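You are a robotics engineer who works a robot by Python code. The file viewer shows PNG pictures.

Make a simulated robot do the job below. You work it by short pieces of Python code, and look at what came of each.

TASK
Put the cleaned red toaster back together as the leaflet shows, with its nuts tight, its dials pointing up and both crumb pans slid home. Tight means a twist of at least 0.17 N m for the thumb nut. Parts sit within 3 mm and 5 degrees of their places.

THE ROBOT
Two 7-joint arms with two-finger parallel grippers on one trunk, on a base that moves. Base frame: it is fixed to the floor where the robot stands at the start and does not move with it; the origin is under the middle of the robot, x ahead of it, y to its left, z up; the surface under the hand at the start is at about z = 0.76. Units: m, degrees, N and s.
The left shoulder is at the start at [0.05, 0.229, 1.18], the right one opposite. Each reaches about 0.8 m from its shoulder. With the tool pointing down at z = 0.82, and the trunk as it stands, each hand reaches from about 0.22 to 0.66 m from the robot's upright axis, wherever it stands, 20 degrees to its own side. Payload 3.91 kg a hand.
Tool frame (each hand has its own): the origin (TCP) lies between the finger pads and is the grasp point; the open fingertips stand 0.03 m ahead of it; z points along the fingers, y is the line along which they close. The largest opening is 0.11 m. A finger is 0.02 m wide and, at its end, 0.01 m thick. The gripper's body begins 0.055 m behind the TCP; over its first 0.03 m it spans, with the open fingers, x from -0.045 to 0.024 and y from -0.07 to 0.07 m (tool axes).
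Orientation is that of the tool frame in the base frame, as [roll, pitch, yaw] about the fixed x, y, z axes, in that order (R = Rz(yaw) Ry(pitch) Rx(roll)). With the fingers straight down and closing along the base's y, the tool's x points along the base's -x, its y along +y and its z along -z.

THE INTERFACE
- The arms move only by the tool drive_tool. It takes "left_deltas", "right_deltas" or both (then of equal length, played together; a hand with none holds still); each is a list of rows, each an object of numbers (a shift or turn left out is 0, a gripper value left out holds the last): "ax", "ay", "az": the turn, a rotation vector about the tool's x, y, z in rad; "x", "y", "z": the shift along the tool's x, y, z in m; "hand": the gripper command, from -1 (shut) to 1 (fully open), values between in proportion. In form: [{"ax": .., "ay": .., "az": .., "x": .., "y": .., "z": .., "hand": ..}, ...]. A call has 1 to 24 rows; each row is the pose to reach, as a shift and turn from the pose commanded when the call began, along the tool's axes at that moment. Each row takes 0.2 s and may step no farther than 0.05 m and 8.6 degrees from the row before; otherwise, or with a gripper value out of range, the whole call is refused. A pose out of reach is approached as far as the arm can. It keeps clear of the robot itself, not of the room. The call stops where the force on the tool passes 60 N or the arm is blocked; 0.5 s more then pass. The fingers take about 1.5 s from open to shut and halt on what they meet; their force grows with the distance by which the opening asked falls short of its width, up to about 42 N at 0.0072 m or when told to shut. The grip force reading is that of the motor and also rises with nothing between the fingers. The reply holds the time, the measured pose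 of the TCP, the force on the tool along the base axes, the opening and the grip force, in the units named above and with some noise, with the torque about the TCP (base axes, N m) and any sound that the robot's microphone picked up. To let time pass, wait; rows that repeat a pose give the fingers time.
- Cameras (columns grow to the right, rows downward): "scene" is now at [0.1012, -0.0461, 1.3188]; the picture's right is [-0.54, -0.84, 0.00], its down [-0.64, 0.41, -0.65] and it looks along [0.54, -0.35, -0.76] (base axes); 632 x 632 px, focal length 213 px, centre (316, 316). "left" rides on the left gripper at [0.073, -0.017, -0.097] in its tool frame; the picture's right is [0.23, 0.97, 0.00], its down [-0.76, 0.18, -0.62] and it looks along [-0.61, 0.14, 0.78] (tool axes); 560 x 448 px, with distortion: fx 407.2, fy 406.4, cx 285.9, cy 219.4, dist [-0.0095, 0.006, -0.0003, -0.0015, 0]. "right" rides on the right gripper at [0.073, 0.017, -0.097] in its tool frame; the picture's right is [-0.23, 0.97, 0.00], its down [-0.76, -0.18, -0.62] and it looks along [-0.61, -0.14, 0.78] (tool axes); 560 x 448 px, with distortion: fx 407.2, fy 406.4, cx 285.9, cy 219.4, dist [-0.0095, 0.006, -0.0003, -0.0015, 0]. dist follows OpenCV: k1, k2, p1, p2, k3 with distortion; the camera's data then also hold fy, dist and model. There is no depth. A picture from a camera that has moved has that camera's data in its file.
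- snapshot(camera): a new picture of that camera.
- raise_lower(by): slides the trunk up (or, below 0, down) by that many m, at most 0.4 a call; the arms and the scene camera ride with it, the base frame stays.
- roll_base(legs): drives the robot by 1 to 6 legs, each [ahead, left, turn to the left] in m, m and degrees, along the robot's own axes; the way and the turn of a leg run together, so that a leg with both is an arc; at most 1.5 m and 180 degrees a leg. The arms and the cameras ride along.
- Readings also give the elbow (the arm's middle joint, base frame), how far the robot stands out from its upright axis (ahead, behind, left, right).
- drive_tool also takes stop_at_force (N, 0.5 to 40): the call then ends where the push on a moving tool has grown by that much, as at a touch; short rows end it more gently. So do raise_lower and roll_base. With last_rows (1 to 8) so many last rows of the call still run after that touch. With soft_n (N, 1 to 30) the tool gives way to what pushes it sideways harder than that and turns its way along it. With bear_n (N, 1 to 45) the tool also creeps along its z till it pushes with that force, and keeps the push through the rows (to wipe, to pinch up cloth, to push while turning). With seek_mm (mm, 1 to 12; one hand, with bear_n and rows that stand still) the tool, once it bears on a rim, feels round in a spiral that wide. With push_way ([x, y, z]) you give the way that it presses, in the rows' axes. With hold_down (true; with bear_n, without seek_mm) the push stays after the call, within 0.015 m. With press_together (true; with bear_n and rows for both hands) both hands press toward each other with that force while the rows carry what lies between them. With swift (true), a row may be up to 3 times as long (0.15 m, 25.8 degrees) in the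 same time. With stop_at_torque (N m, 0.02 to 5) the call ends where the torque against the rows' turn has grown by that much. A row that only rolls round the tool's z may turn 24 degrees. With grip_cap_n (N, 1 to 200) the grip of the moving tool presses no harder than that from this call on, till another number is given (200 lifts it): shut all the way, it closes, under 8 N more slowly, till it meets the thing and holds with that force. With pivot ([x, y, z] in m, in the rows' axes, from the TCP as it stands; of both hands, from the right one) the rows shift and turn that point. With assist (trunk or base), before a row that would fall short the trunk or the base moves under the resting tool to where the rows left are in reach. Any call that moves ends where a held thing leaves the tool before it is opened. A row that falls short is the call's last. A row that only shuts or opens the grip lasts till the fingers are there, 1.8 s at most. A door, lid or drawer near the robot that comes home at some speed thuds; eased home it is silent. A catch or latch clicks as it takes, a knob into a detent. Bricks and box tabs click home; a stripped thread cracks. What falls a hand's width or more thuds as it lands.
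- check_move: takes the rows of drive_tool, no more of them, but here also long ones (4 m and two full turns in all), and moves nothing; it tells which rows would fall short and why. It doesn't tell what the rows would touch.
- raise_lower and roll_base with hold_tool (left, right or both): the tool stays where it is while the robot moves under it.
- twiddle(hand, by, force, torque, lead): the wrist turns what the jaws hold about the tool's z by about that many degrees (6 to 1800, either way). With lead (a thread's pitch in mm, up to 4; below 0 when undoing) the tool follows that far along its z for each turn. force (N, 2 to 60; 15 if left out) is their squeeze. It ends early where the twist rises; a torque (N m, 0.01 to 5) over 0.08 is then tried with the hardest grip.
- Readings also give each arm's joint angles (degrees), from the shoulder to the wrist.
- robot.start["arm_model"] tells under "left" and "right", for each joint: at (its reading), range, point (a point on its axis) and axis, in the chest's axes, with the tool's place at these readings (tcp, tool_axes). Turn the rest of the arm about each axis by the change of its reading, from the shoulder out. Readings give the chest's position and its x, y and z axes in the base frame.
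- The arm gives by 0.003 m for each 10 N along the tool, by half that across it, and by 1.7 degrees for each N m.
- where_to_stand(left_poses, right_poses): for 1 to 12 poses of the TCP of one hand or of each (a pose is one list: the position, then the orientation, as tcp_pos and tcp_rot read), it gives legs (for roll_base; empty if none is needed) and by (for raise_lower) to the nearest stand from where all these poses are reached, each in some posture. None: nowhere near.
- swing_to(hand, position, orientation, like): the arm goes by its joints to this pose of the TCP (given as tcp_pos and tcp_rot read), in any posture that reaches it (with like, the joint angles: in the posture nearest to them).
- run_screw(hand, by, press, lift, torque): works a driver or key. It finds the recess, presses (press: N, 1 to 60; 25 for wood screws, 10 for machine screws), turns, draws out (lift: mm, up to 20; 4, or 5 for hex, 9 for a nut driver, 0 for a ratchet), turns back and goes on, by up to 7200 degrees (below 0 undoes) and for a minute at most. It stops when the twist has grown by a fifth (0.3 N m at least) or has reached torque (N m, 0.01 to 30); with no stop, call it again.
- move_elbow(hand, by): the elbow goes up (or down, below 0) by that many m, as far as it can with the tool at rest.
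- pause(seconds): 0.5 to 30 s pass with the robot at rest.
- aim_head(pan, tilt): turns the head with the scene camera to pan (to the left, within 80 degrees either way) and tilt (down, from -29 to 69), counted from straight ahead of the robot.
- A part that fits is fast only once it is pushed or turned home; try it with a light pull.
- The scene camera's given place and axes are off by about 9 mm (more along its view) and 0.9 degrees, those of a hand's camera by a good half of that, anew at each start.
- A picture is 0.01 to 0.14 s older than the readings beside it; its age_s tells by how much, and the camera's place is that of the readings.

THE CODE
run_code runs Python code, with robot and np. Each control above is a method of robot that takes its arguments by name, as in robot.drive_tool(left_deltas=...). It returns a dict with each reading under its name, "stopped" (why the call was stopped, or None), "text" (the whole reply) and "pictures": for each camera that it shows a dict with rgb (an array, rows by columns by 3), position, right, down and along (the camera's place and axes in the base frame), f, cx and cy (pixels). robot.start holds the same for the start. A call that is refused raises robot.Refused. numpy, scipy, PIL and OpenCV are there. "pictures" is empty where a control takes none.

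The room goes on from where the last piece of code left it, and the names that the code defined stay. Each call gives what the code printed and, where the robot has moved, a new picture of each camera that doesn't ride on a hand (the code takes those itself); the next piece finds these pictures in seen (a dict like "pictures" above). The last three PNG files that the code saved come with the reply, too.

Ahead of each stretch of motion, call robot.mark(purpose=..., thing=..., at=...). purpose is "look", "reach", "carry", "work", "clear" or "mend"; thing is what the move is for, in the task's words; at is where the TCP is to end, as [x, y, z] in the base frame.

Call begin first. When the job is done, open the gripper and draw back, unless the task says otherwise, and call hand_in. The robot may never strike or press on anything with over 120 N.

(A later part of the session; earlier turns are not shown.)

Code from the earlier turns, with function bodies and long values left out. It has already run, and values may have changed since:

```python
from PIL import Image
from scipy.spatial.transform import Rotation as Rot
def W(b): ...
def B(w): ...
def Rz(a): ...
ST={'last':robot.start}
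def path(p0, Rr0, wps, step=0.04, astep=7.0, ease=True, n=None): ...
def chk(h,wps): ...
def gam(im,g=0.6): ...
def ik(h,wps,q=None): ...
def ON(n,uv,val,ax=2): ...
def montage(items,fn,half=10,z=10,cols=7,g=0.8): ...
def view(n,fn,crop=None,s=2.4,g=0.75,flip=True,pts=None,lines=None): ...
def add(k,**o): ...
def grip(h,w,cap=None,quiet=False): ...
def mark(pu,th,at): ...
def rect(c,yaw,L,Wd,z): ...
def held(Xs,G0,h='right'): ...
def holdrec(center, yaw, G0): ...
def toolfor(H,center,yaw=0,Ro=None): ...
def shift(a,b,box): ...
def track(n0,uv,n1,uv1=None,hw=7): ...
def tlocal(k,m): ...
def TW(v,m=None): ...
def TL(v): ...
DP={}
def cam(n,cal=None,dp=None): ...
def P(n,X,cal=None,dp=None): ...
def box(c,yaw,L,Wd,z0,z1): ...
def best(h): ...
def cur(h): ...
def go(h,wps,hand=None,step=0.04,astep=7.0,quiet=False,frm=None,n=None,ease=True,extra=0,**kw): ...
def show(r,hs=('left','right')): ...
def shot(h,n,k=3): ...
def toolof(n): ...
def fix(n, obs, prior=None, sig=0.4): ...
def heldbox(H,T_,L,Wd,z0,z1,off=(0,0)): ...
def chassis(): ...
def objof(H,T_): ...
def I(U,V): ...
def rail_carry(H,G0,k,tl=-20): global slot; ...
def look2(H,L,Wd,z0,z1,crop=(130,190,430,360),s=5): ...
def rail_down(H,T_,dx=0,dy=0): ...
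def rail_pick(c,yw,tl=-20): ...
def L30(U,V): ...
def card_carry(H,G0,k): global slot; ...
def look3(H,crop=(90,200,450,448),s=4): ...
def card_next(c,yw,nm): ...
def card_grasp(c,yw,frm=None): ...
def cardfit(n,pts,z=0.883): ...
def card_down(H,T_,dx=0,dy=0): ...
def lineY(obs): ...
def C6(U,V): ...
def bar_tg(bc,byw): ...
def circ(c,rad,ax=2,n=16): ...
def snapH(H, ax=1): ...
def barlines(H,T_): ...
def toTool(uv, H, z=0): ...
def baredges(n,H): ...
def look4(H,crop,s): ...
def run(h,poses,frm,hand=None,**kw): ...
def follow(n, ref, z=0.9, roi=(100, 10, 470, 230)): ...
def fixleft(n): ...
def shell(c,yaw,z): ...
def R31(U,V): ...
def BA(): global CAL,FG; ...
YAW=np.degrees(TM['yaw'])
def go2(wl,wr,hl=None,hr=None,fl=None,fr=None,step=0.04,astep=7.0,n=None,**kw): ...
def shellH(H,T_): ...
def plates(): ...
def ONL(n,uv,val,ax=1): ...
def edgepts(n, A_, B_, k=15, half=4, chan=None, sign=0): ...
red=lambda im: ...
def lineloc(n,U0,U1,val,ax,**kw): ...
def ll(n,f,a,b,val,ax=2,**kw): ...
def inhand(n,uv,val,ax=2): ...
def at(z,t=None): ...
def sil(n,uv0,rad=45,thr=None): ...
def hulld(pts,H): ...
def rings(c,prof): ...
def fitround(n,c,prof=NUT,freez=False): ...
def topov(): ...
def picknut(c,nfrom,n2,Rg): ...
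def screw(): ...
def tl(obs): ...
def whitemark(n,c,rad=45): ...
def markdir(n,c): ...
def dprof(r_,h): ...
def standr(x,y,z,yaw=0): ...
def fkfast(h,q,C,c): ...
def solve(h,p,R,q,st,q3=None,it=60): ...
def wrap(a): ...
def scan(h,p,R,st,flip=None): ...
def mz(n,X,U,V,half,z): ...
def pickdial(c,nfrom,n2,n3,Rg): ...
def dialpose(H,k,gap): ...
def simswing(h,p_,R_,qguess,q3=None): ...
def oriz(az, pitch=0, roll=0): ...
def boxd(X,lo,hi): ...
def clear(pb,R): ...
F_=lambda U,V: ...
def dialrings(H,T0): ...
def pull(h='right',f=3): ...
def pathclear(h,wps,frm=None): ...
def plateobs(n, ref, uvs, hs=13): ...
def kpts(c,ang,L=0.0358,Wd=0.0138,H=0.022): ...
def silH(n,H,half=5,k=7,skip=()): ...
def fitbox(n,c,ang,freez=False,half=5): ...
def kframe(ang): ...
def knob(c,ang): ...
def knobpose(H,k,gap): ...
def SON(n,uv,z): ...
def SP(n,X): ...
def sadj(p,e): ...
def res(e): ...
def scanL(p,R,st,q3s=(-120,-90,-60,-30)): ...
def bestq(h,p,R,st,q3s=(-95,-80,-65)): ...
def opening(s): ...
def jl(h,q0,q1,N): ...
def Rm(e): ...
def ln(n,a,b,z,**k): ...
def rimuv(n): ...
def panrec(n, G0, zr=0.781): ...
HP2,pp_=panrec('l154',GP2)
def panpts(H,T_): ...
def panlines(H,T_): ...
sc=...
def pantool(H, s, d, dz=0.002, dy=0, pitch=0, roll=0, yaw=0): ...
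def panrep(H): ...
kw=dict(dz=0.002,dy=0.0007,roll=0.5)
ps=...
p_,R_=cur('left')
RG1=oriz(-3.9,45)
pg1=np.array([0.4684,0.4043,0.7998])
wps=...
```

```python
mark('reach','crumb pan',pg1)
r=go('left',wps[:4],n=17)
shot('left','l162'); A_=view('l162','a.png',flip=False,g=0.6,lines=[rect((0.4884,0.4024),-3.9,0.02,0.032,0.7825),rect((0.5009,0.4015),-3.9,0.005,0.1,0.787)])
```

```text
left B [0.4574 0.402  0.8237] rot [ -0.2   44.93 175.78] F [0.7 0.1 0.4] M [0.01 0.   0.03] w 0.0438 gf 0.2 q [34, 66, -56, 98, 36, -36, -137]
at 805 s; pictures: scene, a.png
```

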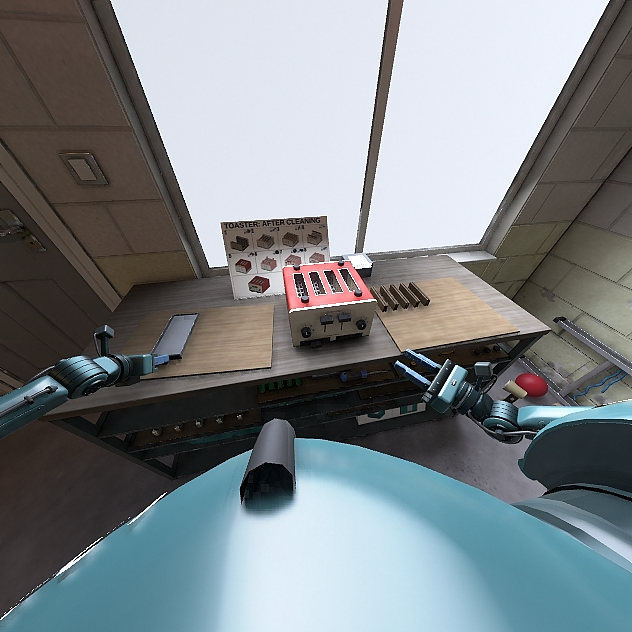

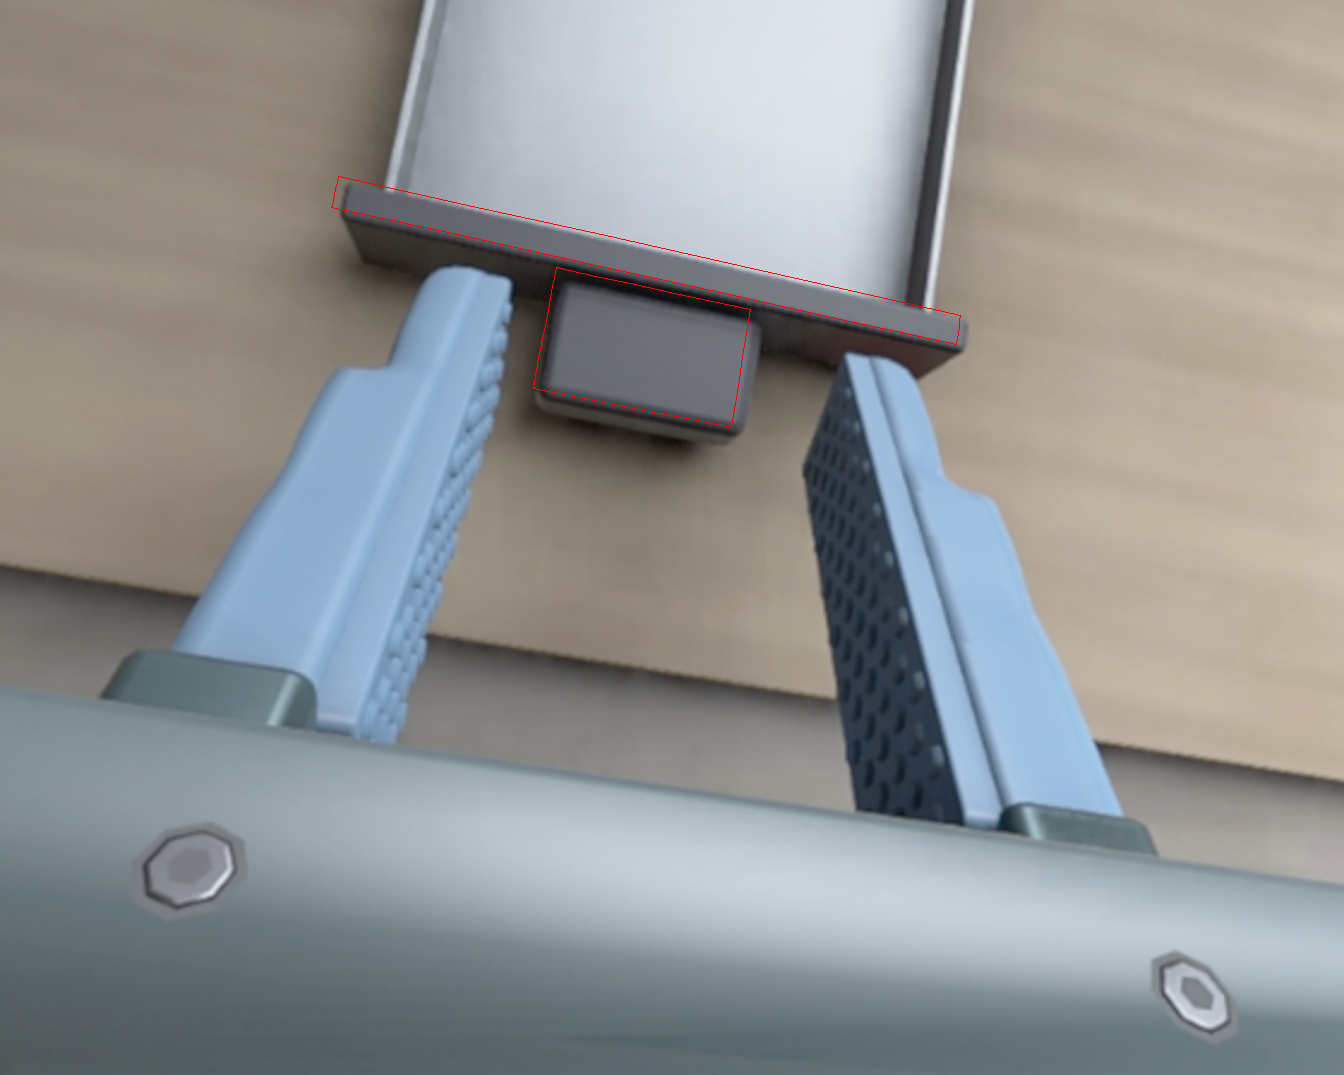

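```python
lb=(ON('l162',A_(346,184),0.787)+ON('l162',A_(969,321),0.787))/2+DP['l162'][:3]*[1,1,0]; print(lb,DP['l162'])
dv=Rz(-3.9)@[1,0,0]; pg1=lb-dv*0.0362; pg1[2]=0.7998; print(pg1)
mark('reach','crumb pan',pg1)
r=go('left',[(pg1+[-0.003,0,0.008],RG1),(pg1,RG1)],n=5,stop_at_force=4)
if not r['stopped']:
    r=grip('left',0)
shot('left','l163'); A_=view('l163','a.png',flip=False,g=0.6); GP1=cur('left')
print(rimuv('l154'));print(rimuv('l163'))
```

```text
[0.5033 0.3998 0.787 ] [ 0.0007 -0.0002 -0.0007 -0.      0.0005  0.0002]
[0.4672 0.4022 0.7998]
left B [0.4673 0.4042 0.7999] rot [ -0.23  44.91 175.74] F [-0.2  0.  -0.7] M [-0.04  0.    0.02] w 0.0438 gf 0.1 q [34, 62, -57, 92, 35, -34, -138]
left B [0.4673 0.4041 0.7999] rot [ -0.22  44.92 175.8 ] F [-0.1  0.2 -0.9] M [ 0.02 -0.03 -0.05] w 0.0331 gf 41.8 q [34, 62, -57, 92, 35, -34, -138]
(array([ -0.2226, 147.8263]), array([ -0.121 , 417.7616]), array([  0.2232, 102.9997]))
(array([ -0.2245, 147.9673]), array([ -0.1203, 417.6742]), array([  0.2258, 103.7345]))
at 808 s; pictures: scene, a.png
```

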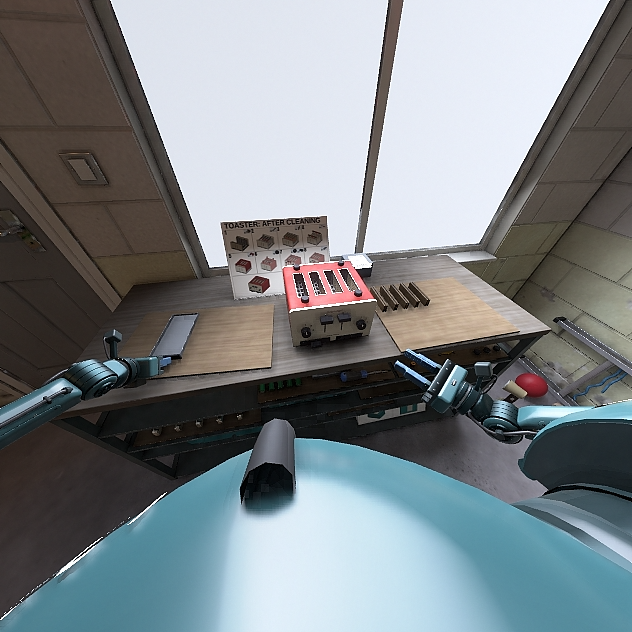

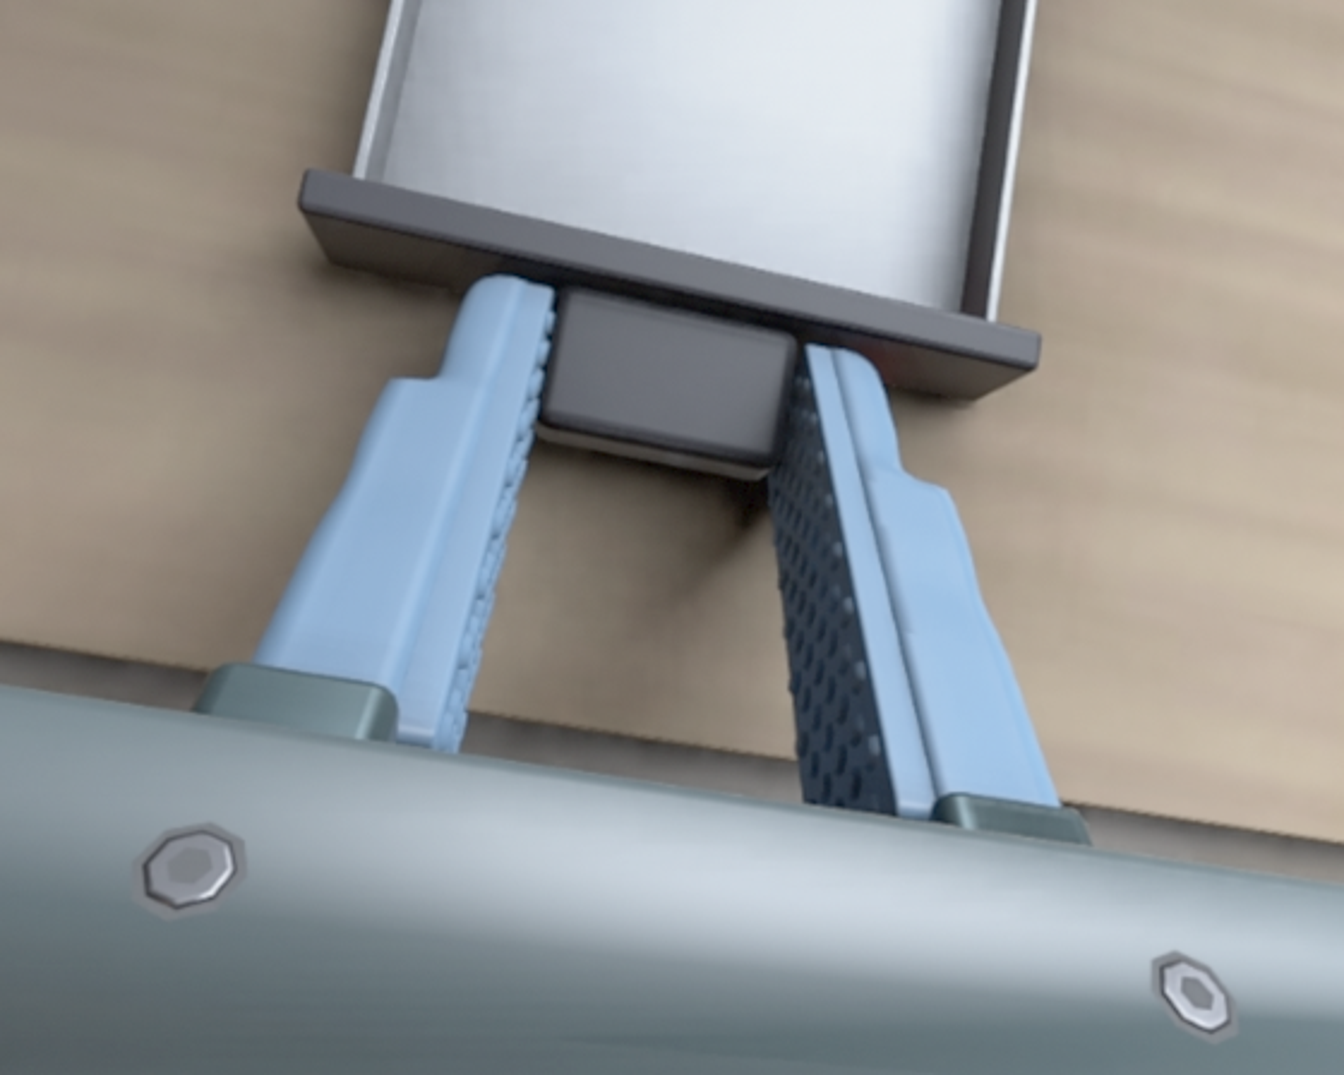

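```python
HP1,pp_=panrec('l163',GP1); print(pp_,HP1)
mark('carry','crumb pan',pantool(HP1,-1,0.2)[0])
r=go('left',[(GP1[0]+[-0.008,0,0.03],GP1[1]),((0.42,0.385,0.845),GP1[1]),((0.31,0.29,0.845),oriz(-1.5,45))],n=11)
r=robot.roll_base(legs=[[0.0,-0.115,0.0]]); ST['last']=r; show(r); print(r['robot x, y, heading'])
shot('left','l164'); print(rimuv('l164')); shot('right','r164',4)
view('r164','a.png',flip=False,g=0.6,lines=opening(-1));
```

```text
rims 0.4479896655888925 0.35619854734769 width 0.09179111824120251 yaw [-4.0403 -3.7549 -3.9415] lip back [0.5036 0.4039 0.787 ] tool [0.4665 0.4041 0.7993] [0.4673 0.4041 0.7999]
(np.float64(0.4985071219925201), np.float64(0.40209410646829125), np.float64(-3.9122072864837447)) (array([ 0.0003, -0.0001,  0.0439]), array([[ 0.7081, -0.0036,  0.7061],
       [-0.0023, -1.    , -0.0028],
       [ 0.7061,  0.0003, -0.7081]]))
left B [0.3125 0.2897 0.8447] rot [ -0.04  45.03 178.23] F [-0.9 -0.1 -0.8] M [0.01 0.06 0.01] w 0.0331 gf 41.3 q [18, 69, -56, 134, 6, -62, -105]
left B [0.3115 0.1754 0.8453] rot [ -0.01  45.05 178.36] F [ 0.4  0.3 -1.1] M [-0.02  0.09 -0.01] w 0.0331 gf 41.9 q [18, 69, -56, 134, 6, -62, -105]
right B [ 0.2864 -0.3833  0.8748] rot [108.    89.76 -36.71] F [ 0.5  0.2 -0.3] M [-0.   -0.02 -0.04] w 0.0424 gf 0.2 q [24, 83, -84, 112, -115, -50, -10]
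[-0.1044, -0.0526, -22.5]
(array([ -0.2255, 148.0244]), array([ -0.12, 417.71]), array([  0.2265, 103.8226]))
at 812 s; pictures: scene, a.png
```

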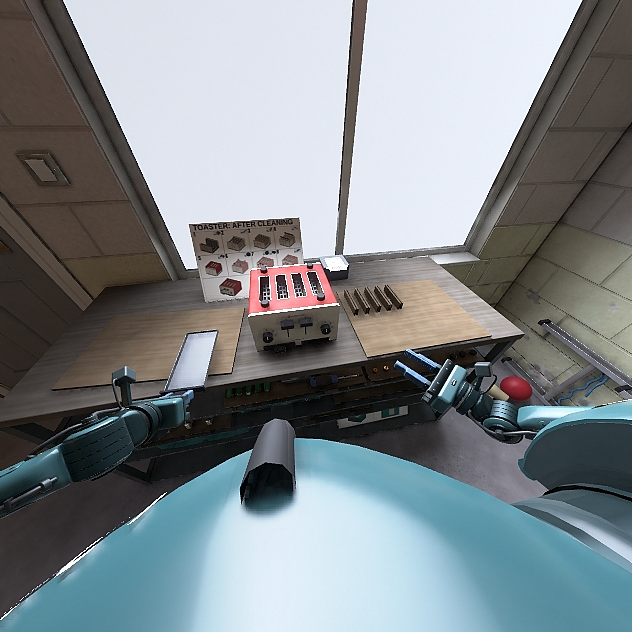

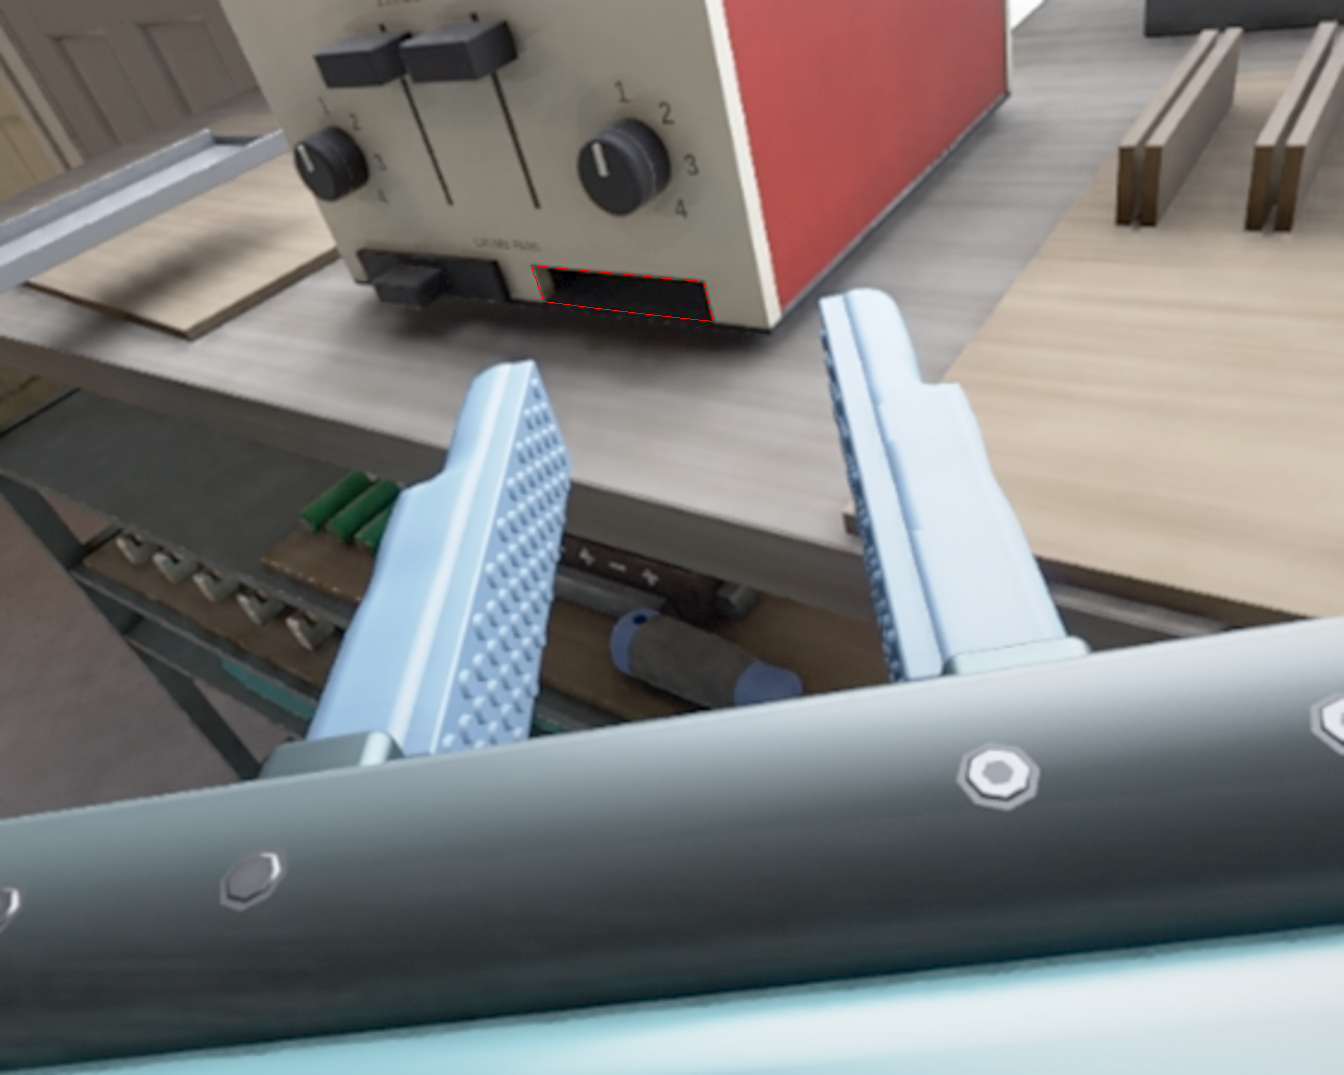

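```python
kw=dict(dz=0.0025,dy=0.0007,roll=0.5)
S1=pantool(HP1,-1,-0.02,**kw); print(S1[0])
wps=[((0.235,0.11,0.838),oriz(0,45)),((0.209,0.04,0.831),S1[1]),((0.208,-0.11,0.826),S1[1]),((0.212,-0.165,0.815),S1[1]),S1]
p0,Rs=best('left')
def panpts2(H,T_):
    c,Ro=objof(H,T_); return np.array([c+Ro@np.array([x,y,z]) for x in(0,0.1,0.205) for y in np.linspace(-0.046,0.046,9) for z in (0,0.012)])
for p_,R_ in path(p0,Rs,[(W(w[0]),w[1]) for w in wps],0.04,7,True,17):
    X=panpts2(HP1,(B(p_),R_)); L_=np.array([TL(x) for x in X]); print(B(p_),'toaster',round(boxd(L_,np.array([-0.133,-0.131,0.7]),np.array([0.128,0.131,0.937])).min(),3),'dials',round(boxd(L_,np.array([-0.15,-0.131,0.82]),np.array([0.128,0.131,0.937])).min(),3),'handle',round(boxd(L_,np.array([-0.154,0.041,0.7]),np.array([0.128,0.075,0.786])).min(),3),'zmin',round(X[:,2].min(),3))
chk('left',wps+[pantool(HP1,-1,0.2,**kw)]); print(ik('left',wps[:2]),ik('left',wps[:3]),ik('left',wps))
```

```text
[ 0.2276 -0.1833  0.8052]
[0.3008 0.1663 0.8442] toaster 0.105 dials 0.105 handle 0.163 zmin 0.813
[0.2815 0.1498 0.8424] toaster 0.09 dials 0.09 handle 0.149 zmin 0.811
[0.2622 0.1332 0.8406] toaster 0.076 dials 0.076 handle 0.134 zmin 0.81
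[0.2428 0.1167 0.8387] toaster 0.061 dials 0.061 handle 0.119 zmin 0.808
[0.2297 0.0958 0.8366] toaster 0.043 dials 0.042 handle 0.1 zmin 0.806
[0.2209 0.072  0.8342] toaster 0.027 dials 0.02 handle 0.078 zmin 0.803
[0.212  0.0482 0.8318] toaster 0.027 dials 0.012 handle 0.056 zmin 0.801
[0.2089 0.0233 0.8304] toaster 0.03 dials 0.016 handle 0.033 zmin 0.799
[ 0.2087 -0.0022  0.8296] toaster 0.031 dials 0.017 handle 0.016 zmin 0.798
[ 0.2085 -0.0277  0.8287] toaster 0.032 dials 0.018 handle 0.016 zmin 0.797
[ 0.2084 -0.0532  0.8279] toaster 0.032 dials 0.018 handle 0.016 zmin 0.797
[ 0.2082 -0.0787  0.827 ] toaster 0.033 dials 0.019 handle 0.016 zmin 0.796
[ 0.208  -0.1042  0.8262] toaster 0.033 dials 0.02 handle 0.016 zmin 0.795
[ 0.2094 -0.1293  0.8221] toaster 0.032 dials 0.022 handle 0.013 zmin 0.791
[ 0.2112 -0.1543  0.8171] toaster 0.031 dials 0.025 handle 0.025 zmin 0.786
[ 0.2207 -0.1753  0.8095] toaster 0.022 dials 0.029 handle 0.044 zmin 0.778
[ 0.2276 -0.1833  0.8052] toaster 0.015 dials 0.033 handle 0.052 zmin 0.774
every row is in reach
[   9.   40.  -72.  140.  -23.  -94. -106.] [  13.    8.  -79.  120.  -31. -104. -110.] [  15.   -4.  -79.  102.  -31.  -99. -107.]
at 812 s; pictures: scene
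```

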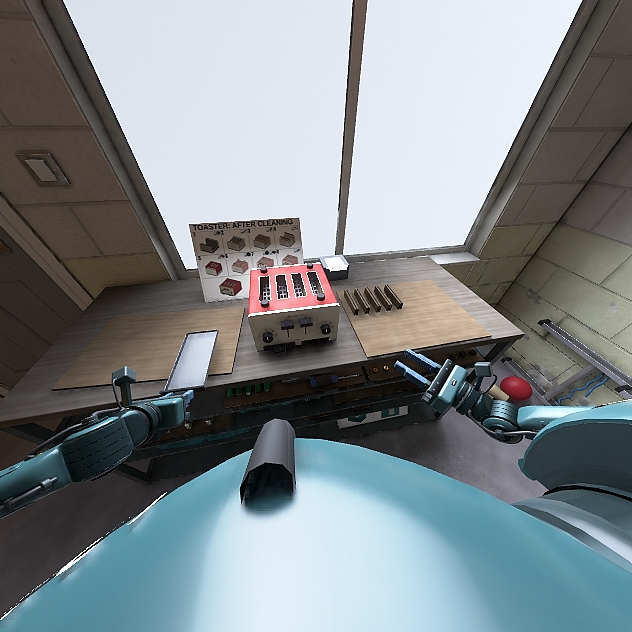

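```python
wps[0]=((0.235,0.118,0.836),oriz(0,45)); wps[1]=((0.210,0.06,0.829),S1[1])
r=chk('left',wps)
if 'every row' in r['text']:
    r=go('left',wps,n=20); panrep(HP1)
    shot('right','r165',6); shot('left','l165'); print(rimuv('l165'))
    A_=view('r165','a.png',crop=(190,90,330,170),s=10,flip=False,g=0.5)
    view('r165','b.png',crop=(190,90,330,170),s=10,flip=False,g=0.5,lines=opening(-1)+panlines(HP1,cur('left')))
```

```text
every row is in reach
left B [ 0.2296 -0.1831  0.805 ] rot [ -0.88  44.81 179.99] F [ 0.8 -0.  -0.3] M [-0.02  0.09  0.01] w 0.0331 gf 41.7 q [20, -3, -82, 102, -25, -102, -103]
far [-0.1461 -0.0576  0.7737] lip [-0.3511 -0.057   0.7741] [ 0.46  0.11 -0.18]
(array([ -0.2257, 147.5242]), array([ -0.1206, 417.7391]), array([  0.2263, 103.8092]))
at 816 s; pictures: scene, a.png, b.png
```

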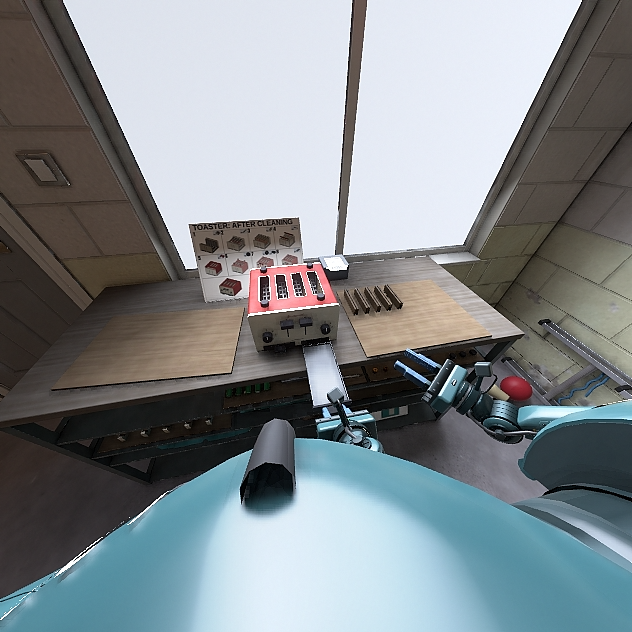

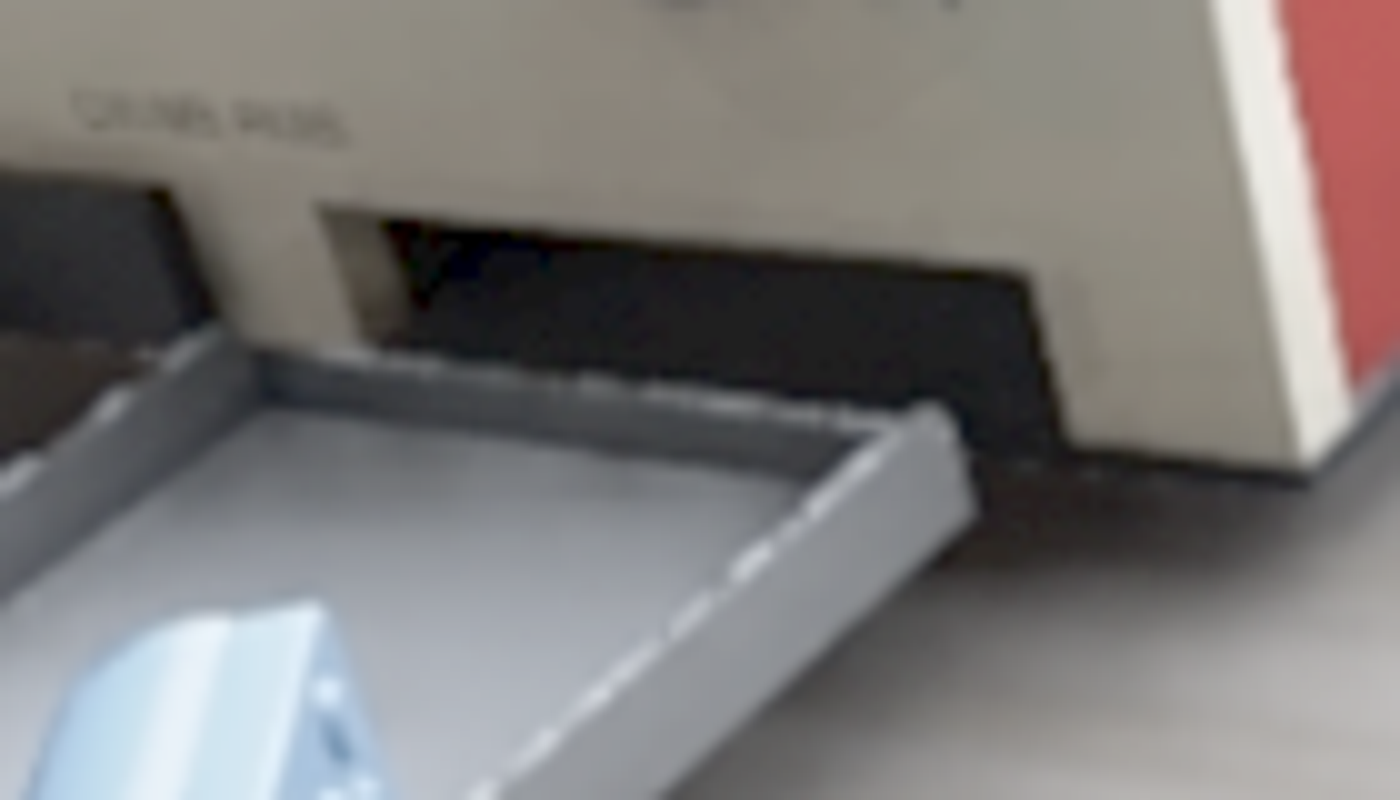

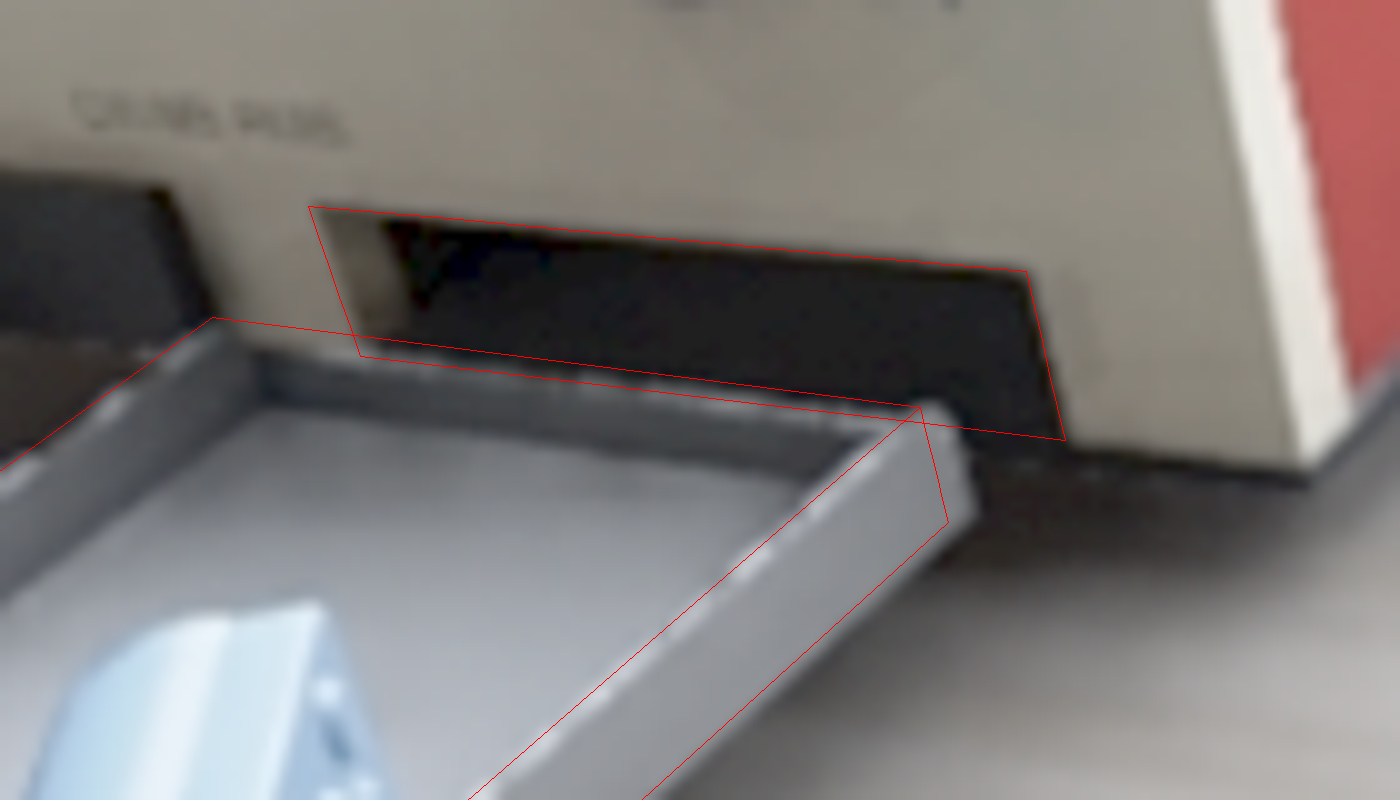

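```python
N1=view('r157','a.png',crop=(0,225,140,325),s=10,flip=False,g=0.5)
N2=view('r165','b.png',crop=(0,225,140,325),s=10,flip=False,g=0.5)
sc2=np.mean([robot.snapshot(camera='scene')['pictures']['scene']['rgb'].astype(float) for i in range(6)],0).astype(np.uint8)
I=Image.new('RGB',(1400,1120)); 
I.paste(Image.fromarray(gam(sc,0.6)).crop((280,332,350,360)).resize((1400,560),Image.NEAREST),(0,0)); I.paste(Image.fromarray(gam(sc2,0.6)).crop((280,332,350,360)).resize((1400,560),Image.NEAREST),(0,560)); I.save('s.png')
```

```text
at 816 s; pictures: a.png, b.png, s.png
```

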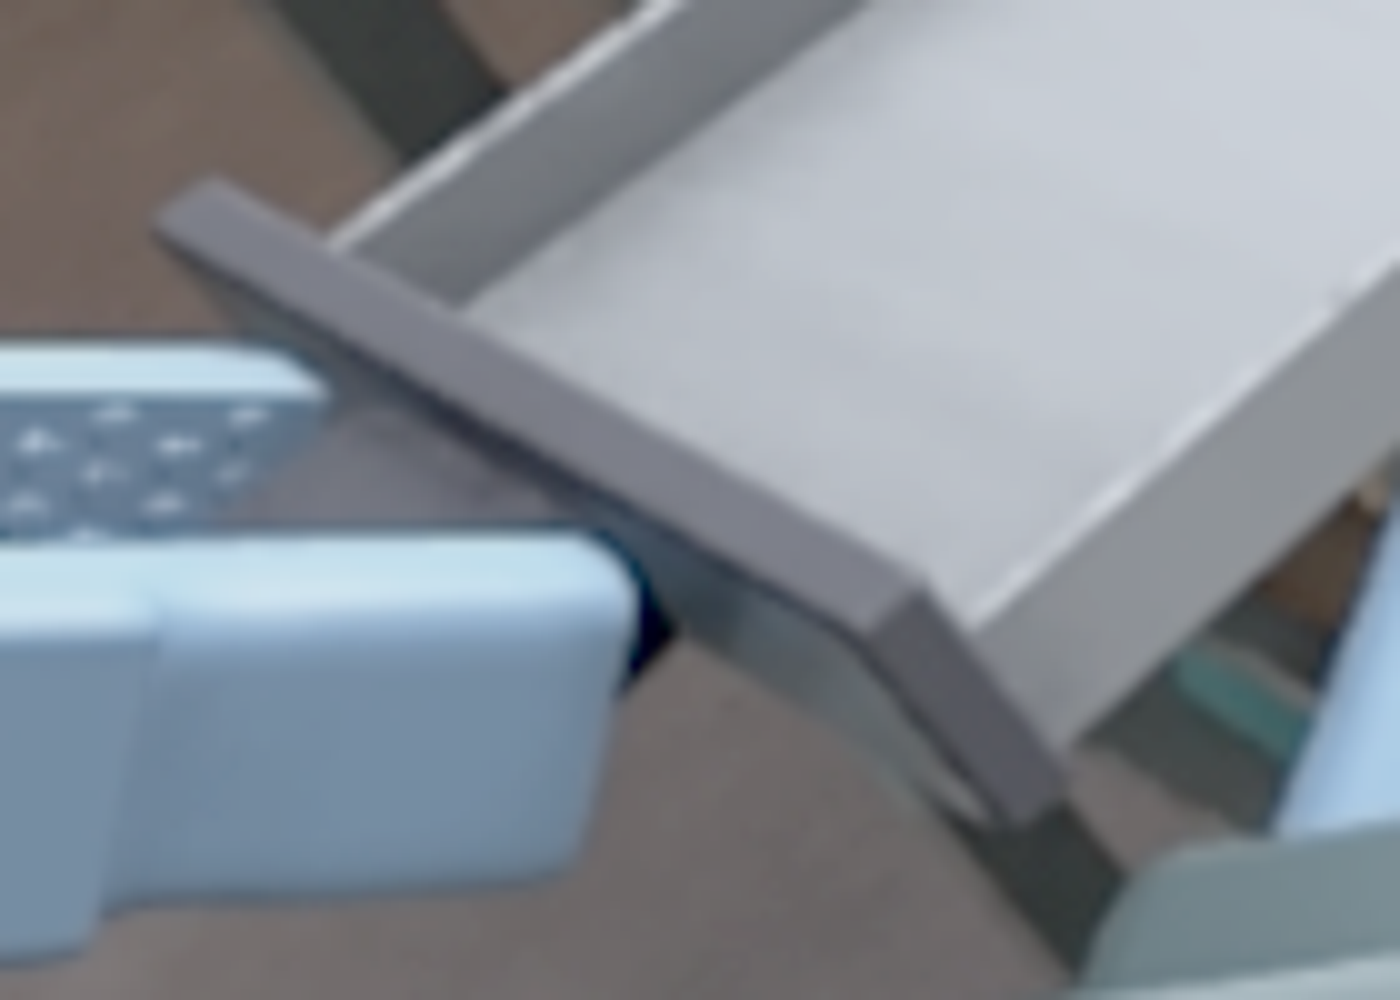

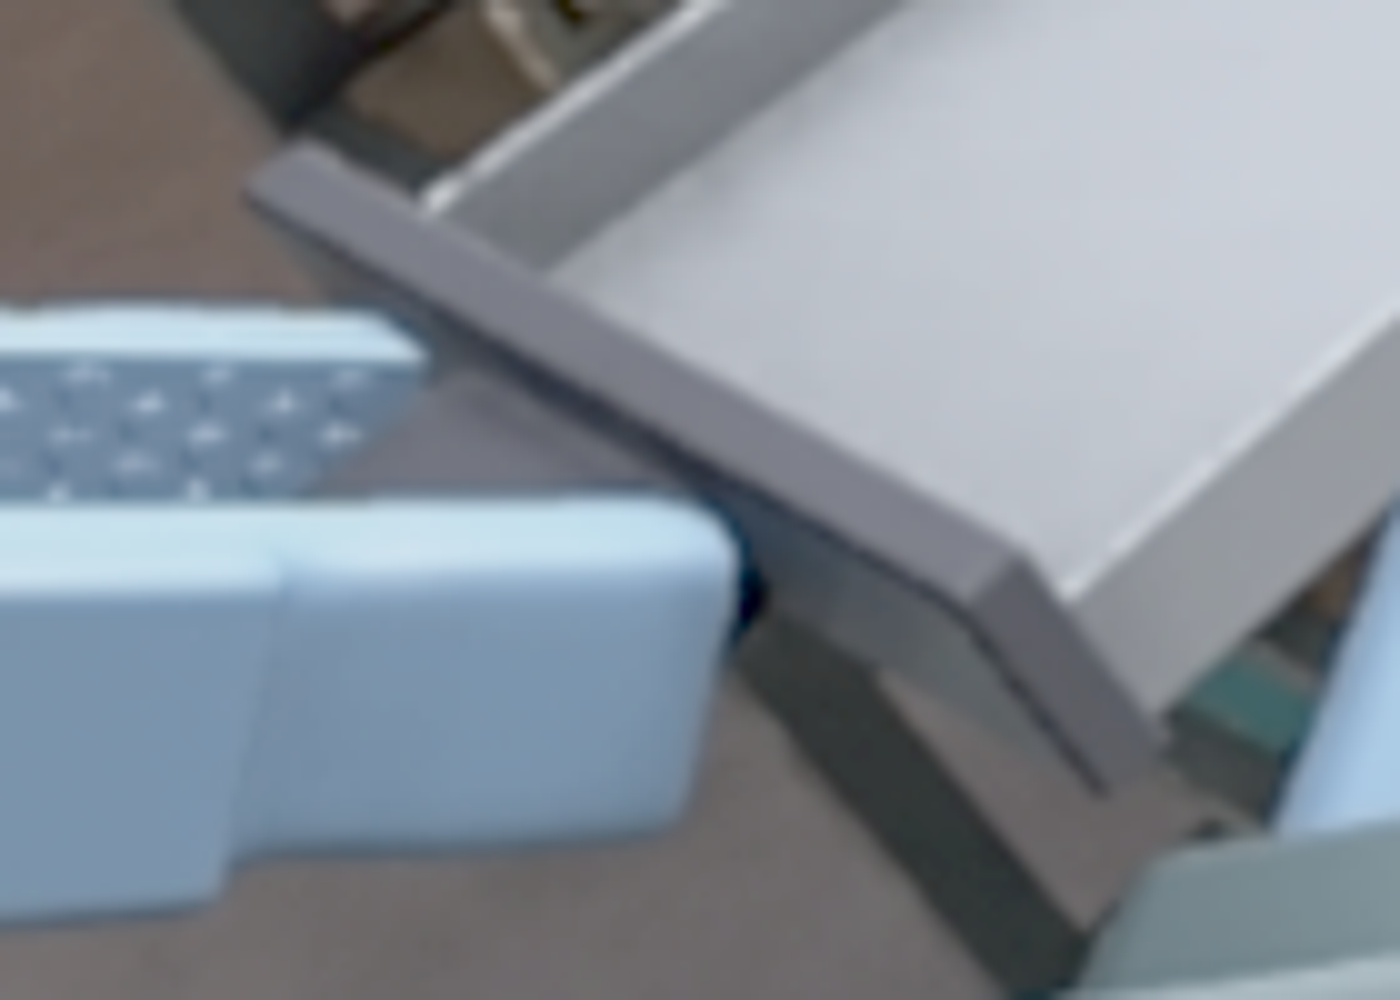

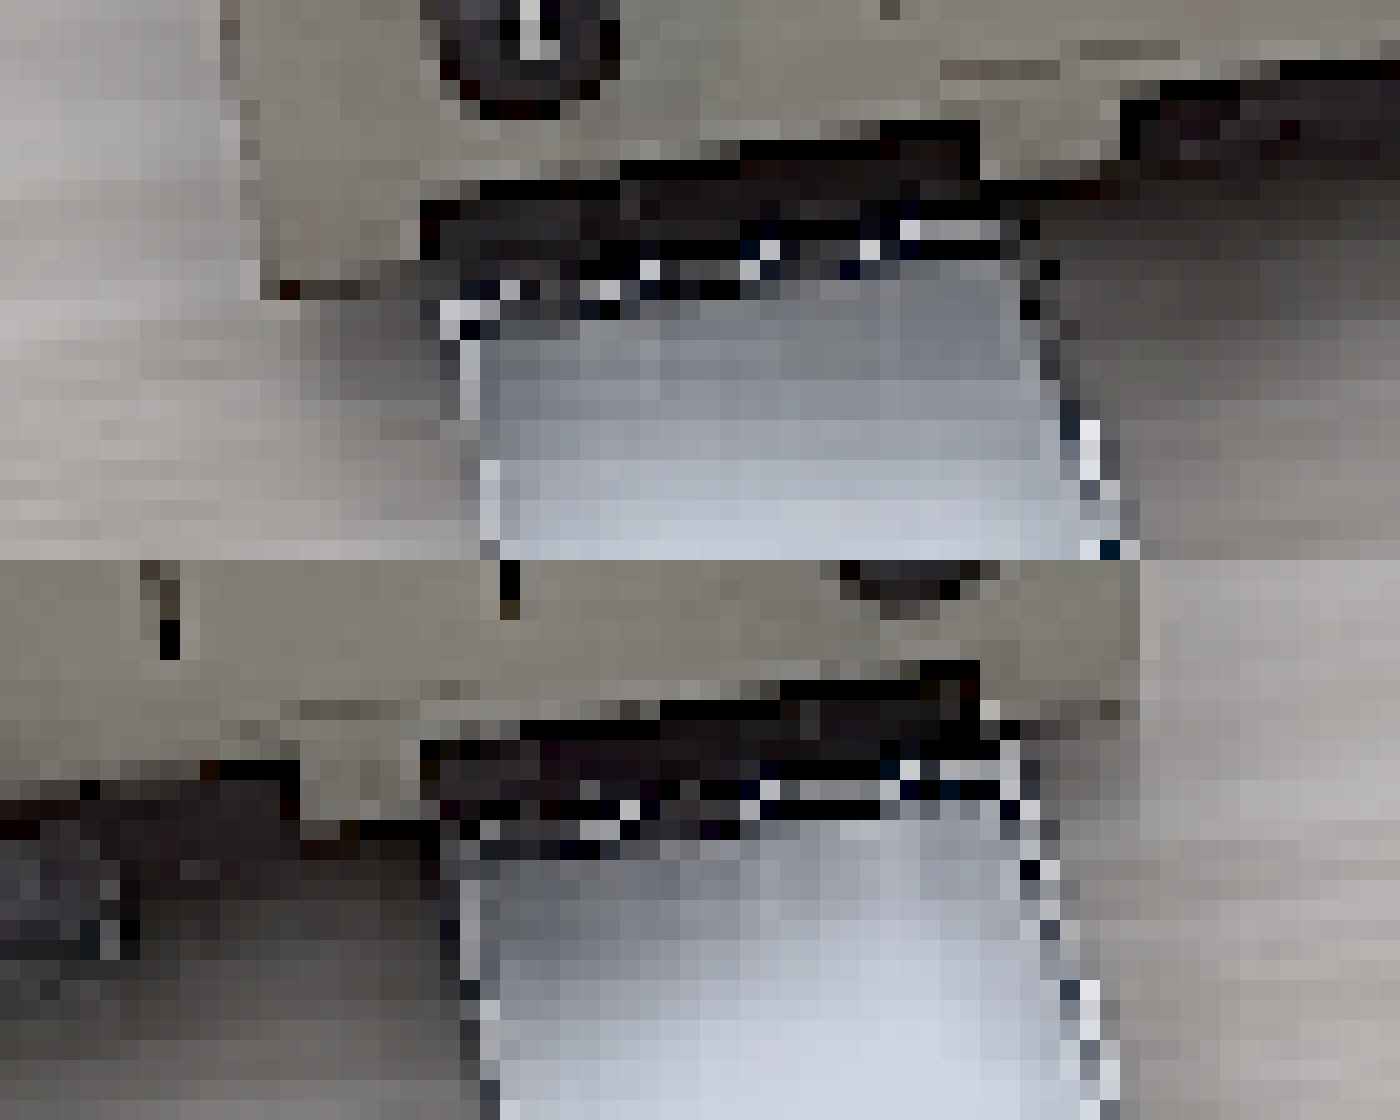

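```python
from scipy.optimize import least_squares
far=lambda U,V: np.array([U/10+190,V/10+90]); near=lambda U,V: np.array([U/10,V/10+225])
MP=np.array([[0.005,-0.05,0.018],[0,-0.05,0.018],[0.005,0.05,0.018],[0,0.05,0.018],[0.205,-0.046,0.012],[0.205,-0.046,0]])
obsd={'r157':([near(918,570),near(862,632),near(217,175),near(150,225),far(884,393),far(918,512)],[far(303,217),far(1015,283),far(1047,452)],1,[-0.1495,0.0567,0.7766,-0.4,0.01,-0.12]),
 'r165':([near(1018,542),near(966,603),near(312,140),near(240,190),far(942,398),far(978,514)],[far(318,206),far(1030,273),far(1066,443)],-1,[-0.1461,-0.0576,0.7737,0.46,0.11,-0.18])}
for n,(ob,op,s_,k0) in obsd.items():
    o=np.array([ONL(n,uv,-0.128,0) for uv in op]); oy=(o[0,1]+ (o[1,1]+o[2,1])/2)/2; print(n,'opening',np.round(o[:,1:],4).tolist(),'right edge',round((o[1,1]+o[2,1])/2,4))
    def res(x):
        Ro=Rz(YAW+x[5])@Rot.from_euler('xy',x[3:5],degrees=True).as_matrix(); c=TW(x[:3])-Ro@[0.205,0,0]
        return np.r_[((P(n,c+MP@Ro.T)-np.array(ob))/0.4).ravel(),(x[3:]-k0[3:])/0.35,(x[:3]-k0[:3])/0.003]
    f_=least_squares(res,k0,x_scale=[.001]*3+[.3]*3); print('  fit',np.round(f_.x,4),'res',np.round(f_.fun[:12]*0.4,1)); print('  right gap',round(f_.x[1]-0.046-(o[1,1]+o[2,1])/2,4),'above floor',round(f_.x[2]-o[2,2],4))
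```

```text
r157 opening [[0.1033, 0.7882], [0.011, 0.7883], [0.012, 0.7705]] right edge 0.0115
  fit [-0.1501  0.056   0.7766 -0.8299  0.2631 -0.3146] res [ 0.7  0.3 -0.6 -0.1 -0.2  0.2  0.2 -0.4  0.   0.  -0.2 -0.1]
  right gap -0.0015 above floor 0.0061
r165 opening [[-0.0125, 0.7896], [-0.1049, 0.7894], [-0.1045, 0.7715]] right edge -0.1047
  fit [-0.1468 -0.0617  0.7752 -0.1126  0.3213 -0.6326] res [ 0.9  0.3 -0.6 -0.1 -0.6  0.2  0.5 -0.5  0.2 -0.  -0.5  0. ]
  right gap -0.003 above floor 0.0037
at 816 s; pictures: none, as the robot has not moved
```

```python
kw=dict(dz=0.0020,dy=0.0026,roll=0.5,yaw=-0.2)
mark('carry','crumb pan',pantool(HP1,-1,0.2,**kw)[0])
ps=[pantool(HP1,-1,d,**kw) for d in (-0.014,-0.010,-0.007,-0.004,-0.002,0,0.002,0.004,0.007,0.011,0.016)]
r=run('left',ps,cur('left'),stop_at_force=3); panrep(HP1)
shot('right','r166',4)
A_=view('r166','a.png',crop=(190,90,330,170),s=10,flip=False,g=0.5)
```

```text
left B [ 0.261  -0.1816  0.8044] rot [ -0.85  44.76 179.98] F [-0.4 -0.3 -0.2] M [-0.02  0.08  0.03] w 0.0331 gf 41.4 q [23, -3, -79, 100, -22, -99, -105]
far [-0.1147 -0.0568  0.7729] lip [-0.3197 -0.056   0.7734] [ 0.45  0.15 -0.21]
at 819 s; pictures: scene, a.png
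```

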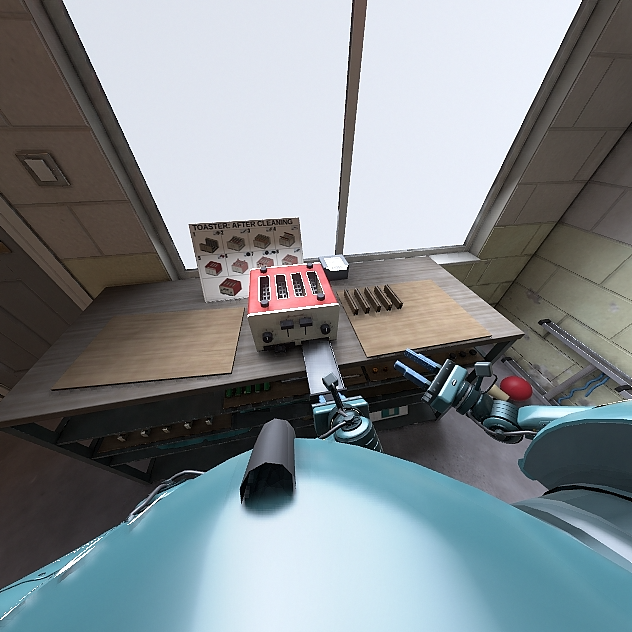

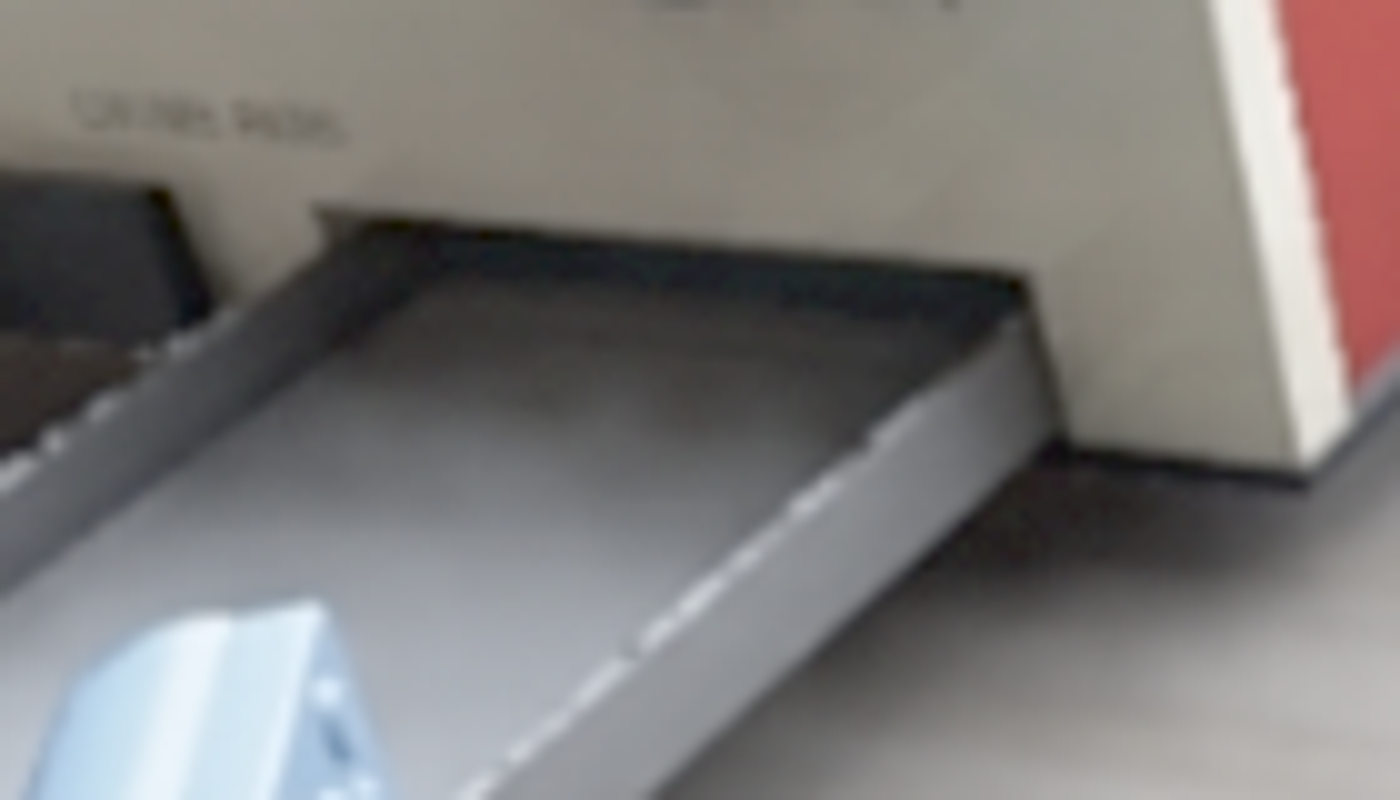

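```python
mark('work','crumb pan',pantool(HP1,-1,0.2)[0])
ps=[pantool(HP1,-1,d,dz=0.0015,dy=0.0012,roll=0.4,yaw=-0.15) for d in np.linspace(0.0135,0.190,23)[1:]]
r=run('left',ps,cur('left'),stop_at_force=5); panrep(HP1)
shot('right','r167',3); shot('left','l167')
view('r167','a.png',flip=False,g=0.6); view('l167','b.png',flip=False,g=0.6);
```

```text
left B [ 0.438  -0.1789  0.8066] rot [  -0.4    45.13 -179.51] F [ 0.1 -2.2 -1.1] M [-0.1   0.1  -0.11] w 0.0331 gf 41.8 q [39, -7, -66, 73, -9, -78, -112]
far [ 0.0626 -0.0563  0.7766] lip [-0.1424 -0.0563  0.7758] [ 0.12 -0.22 -0.02]
at 826 s; pictures: scene, a.png, b.png
```

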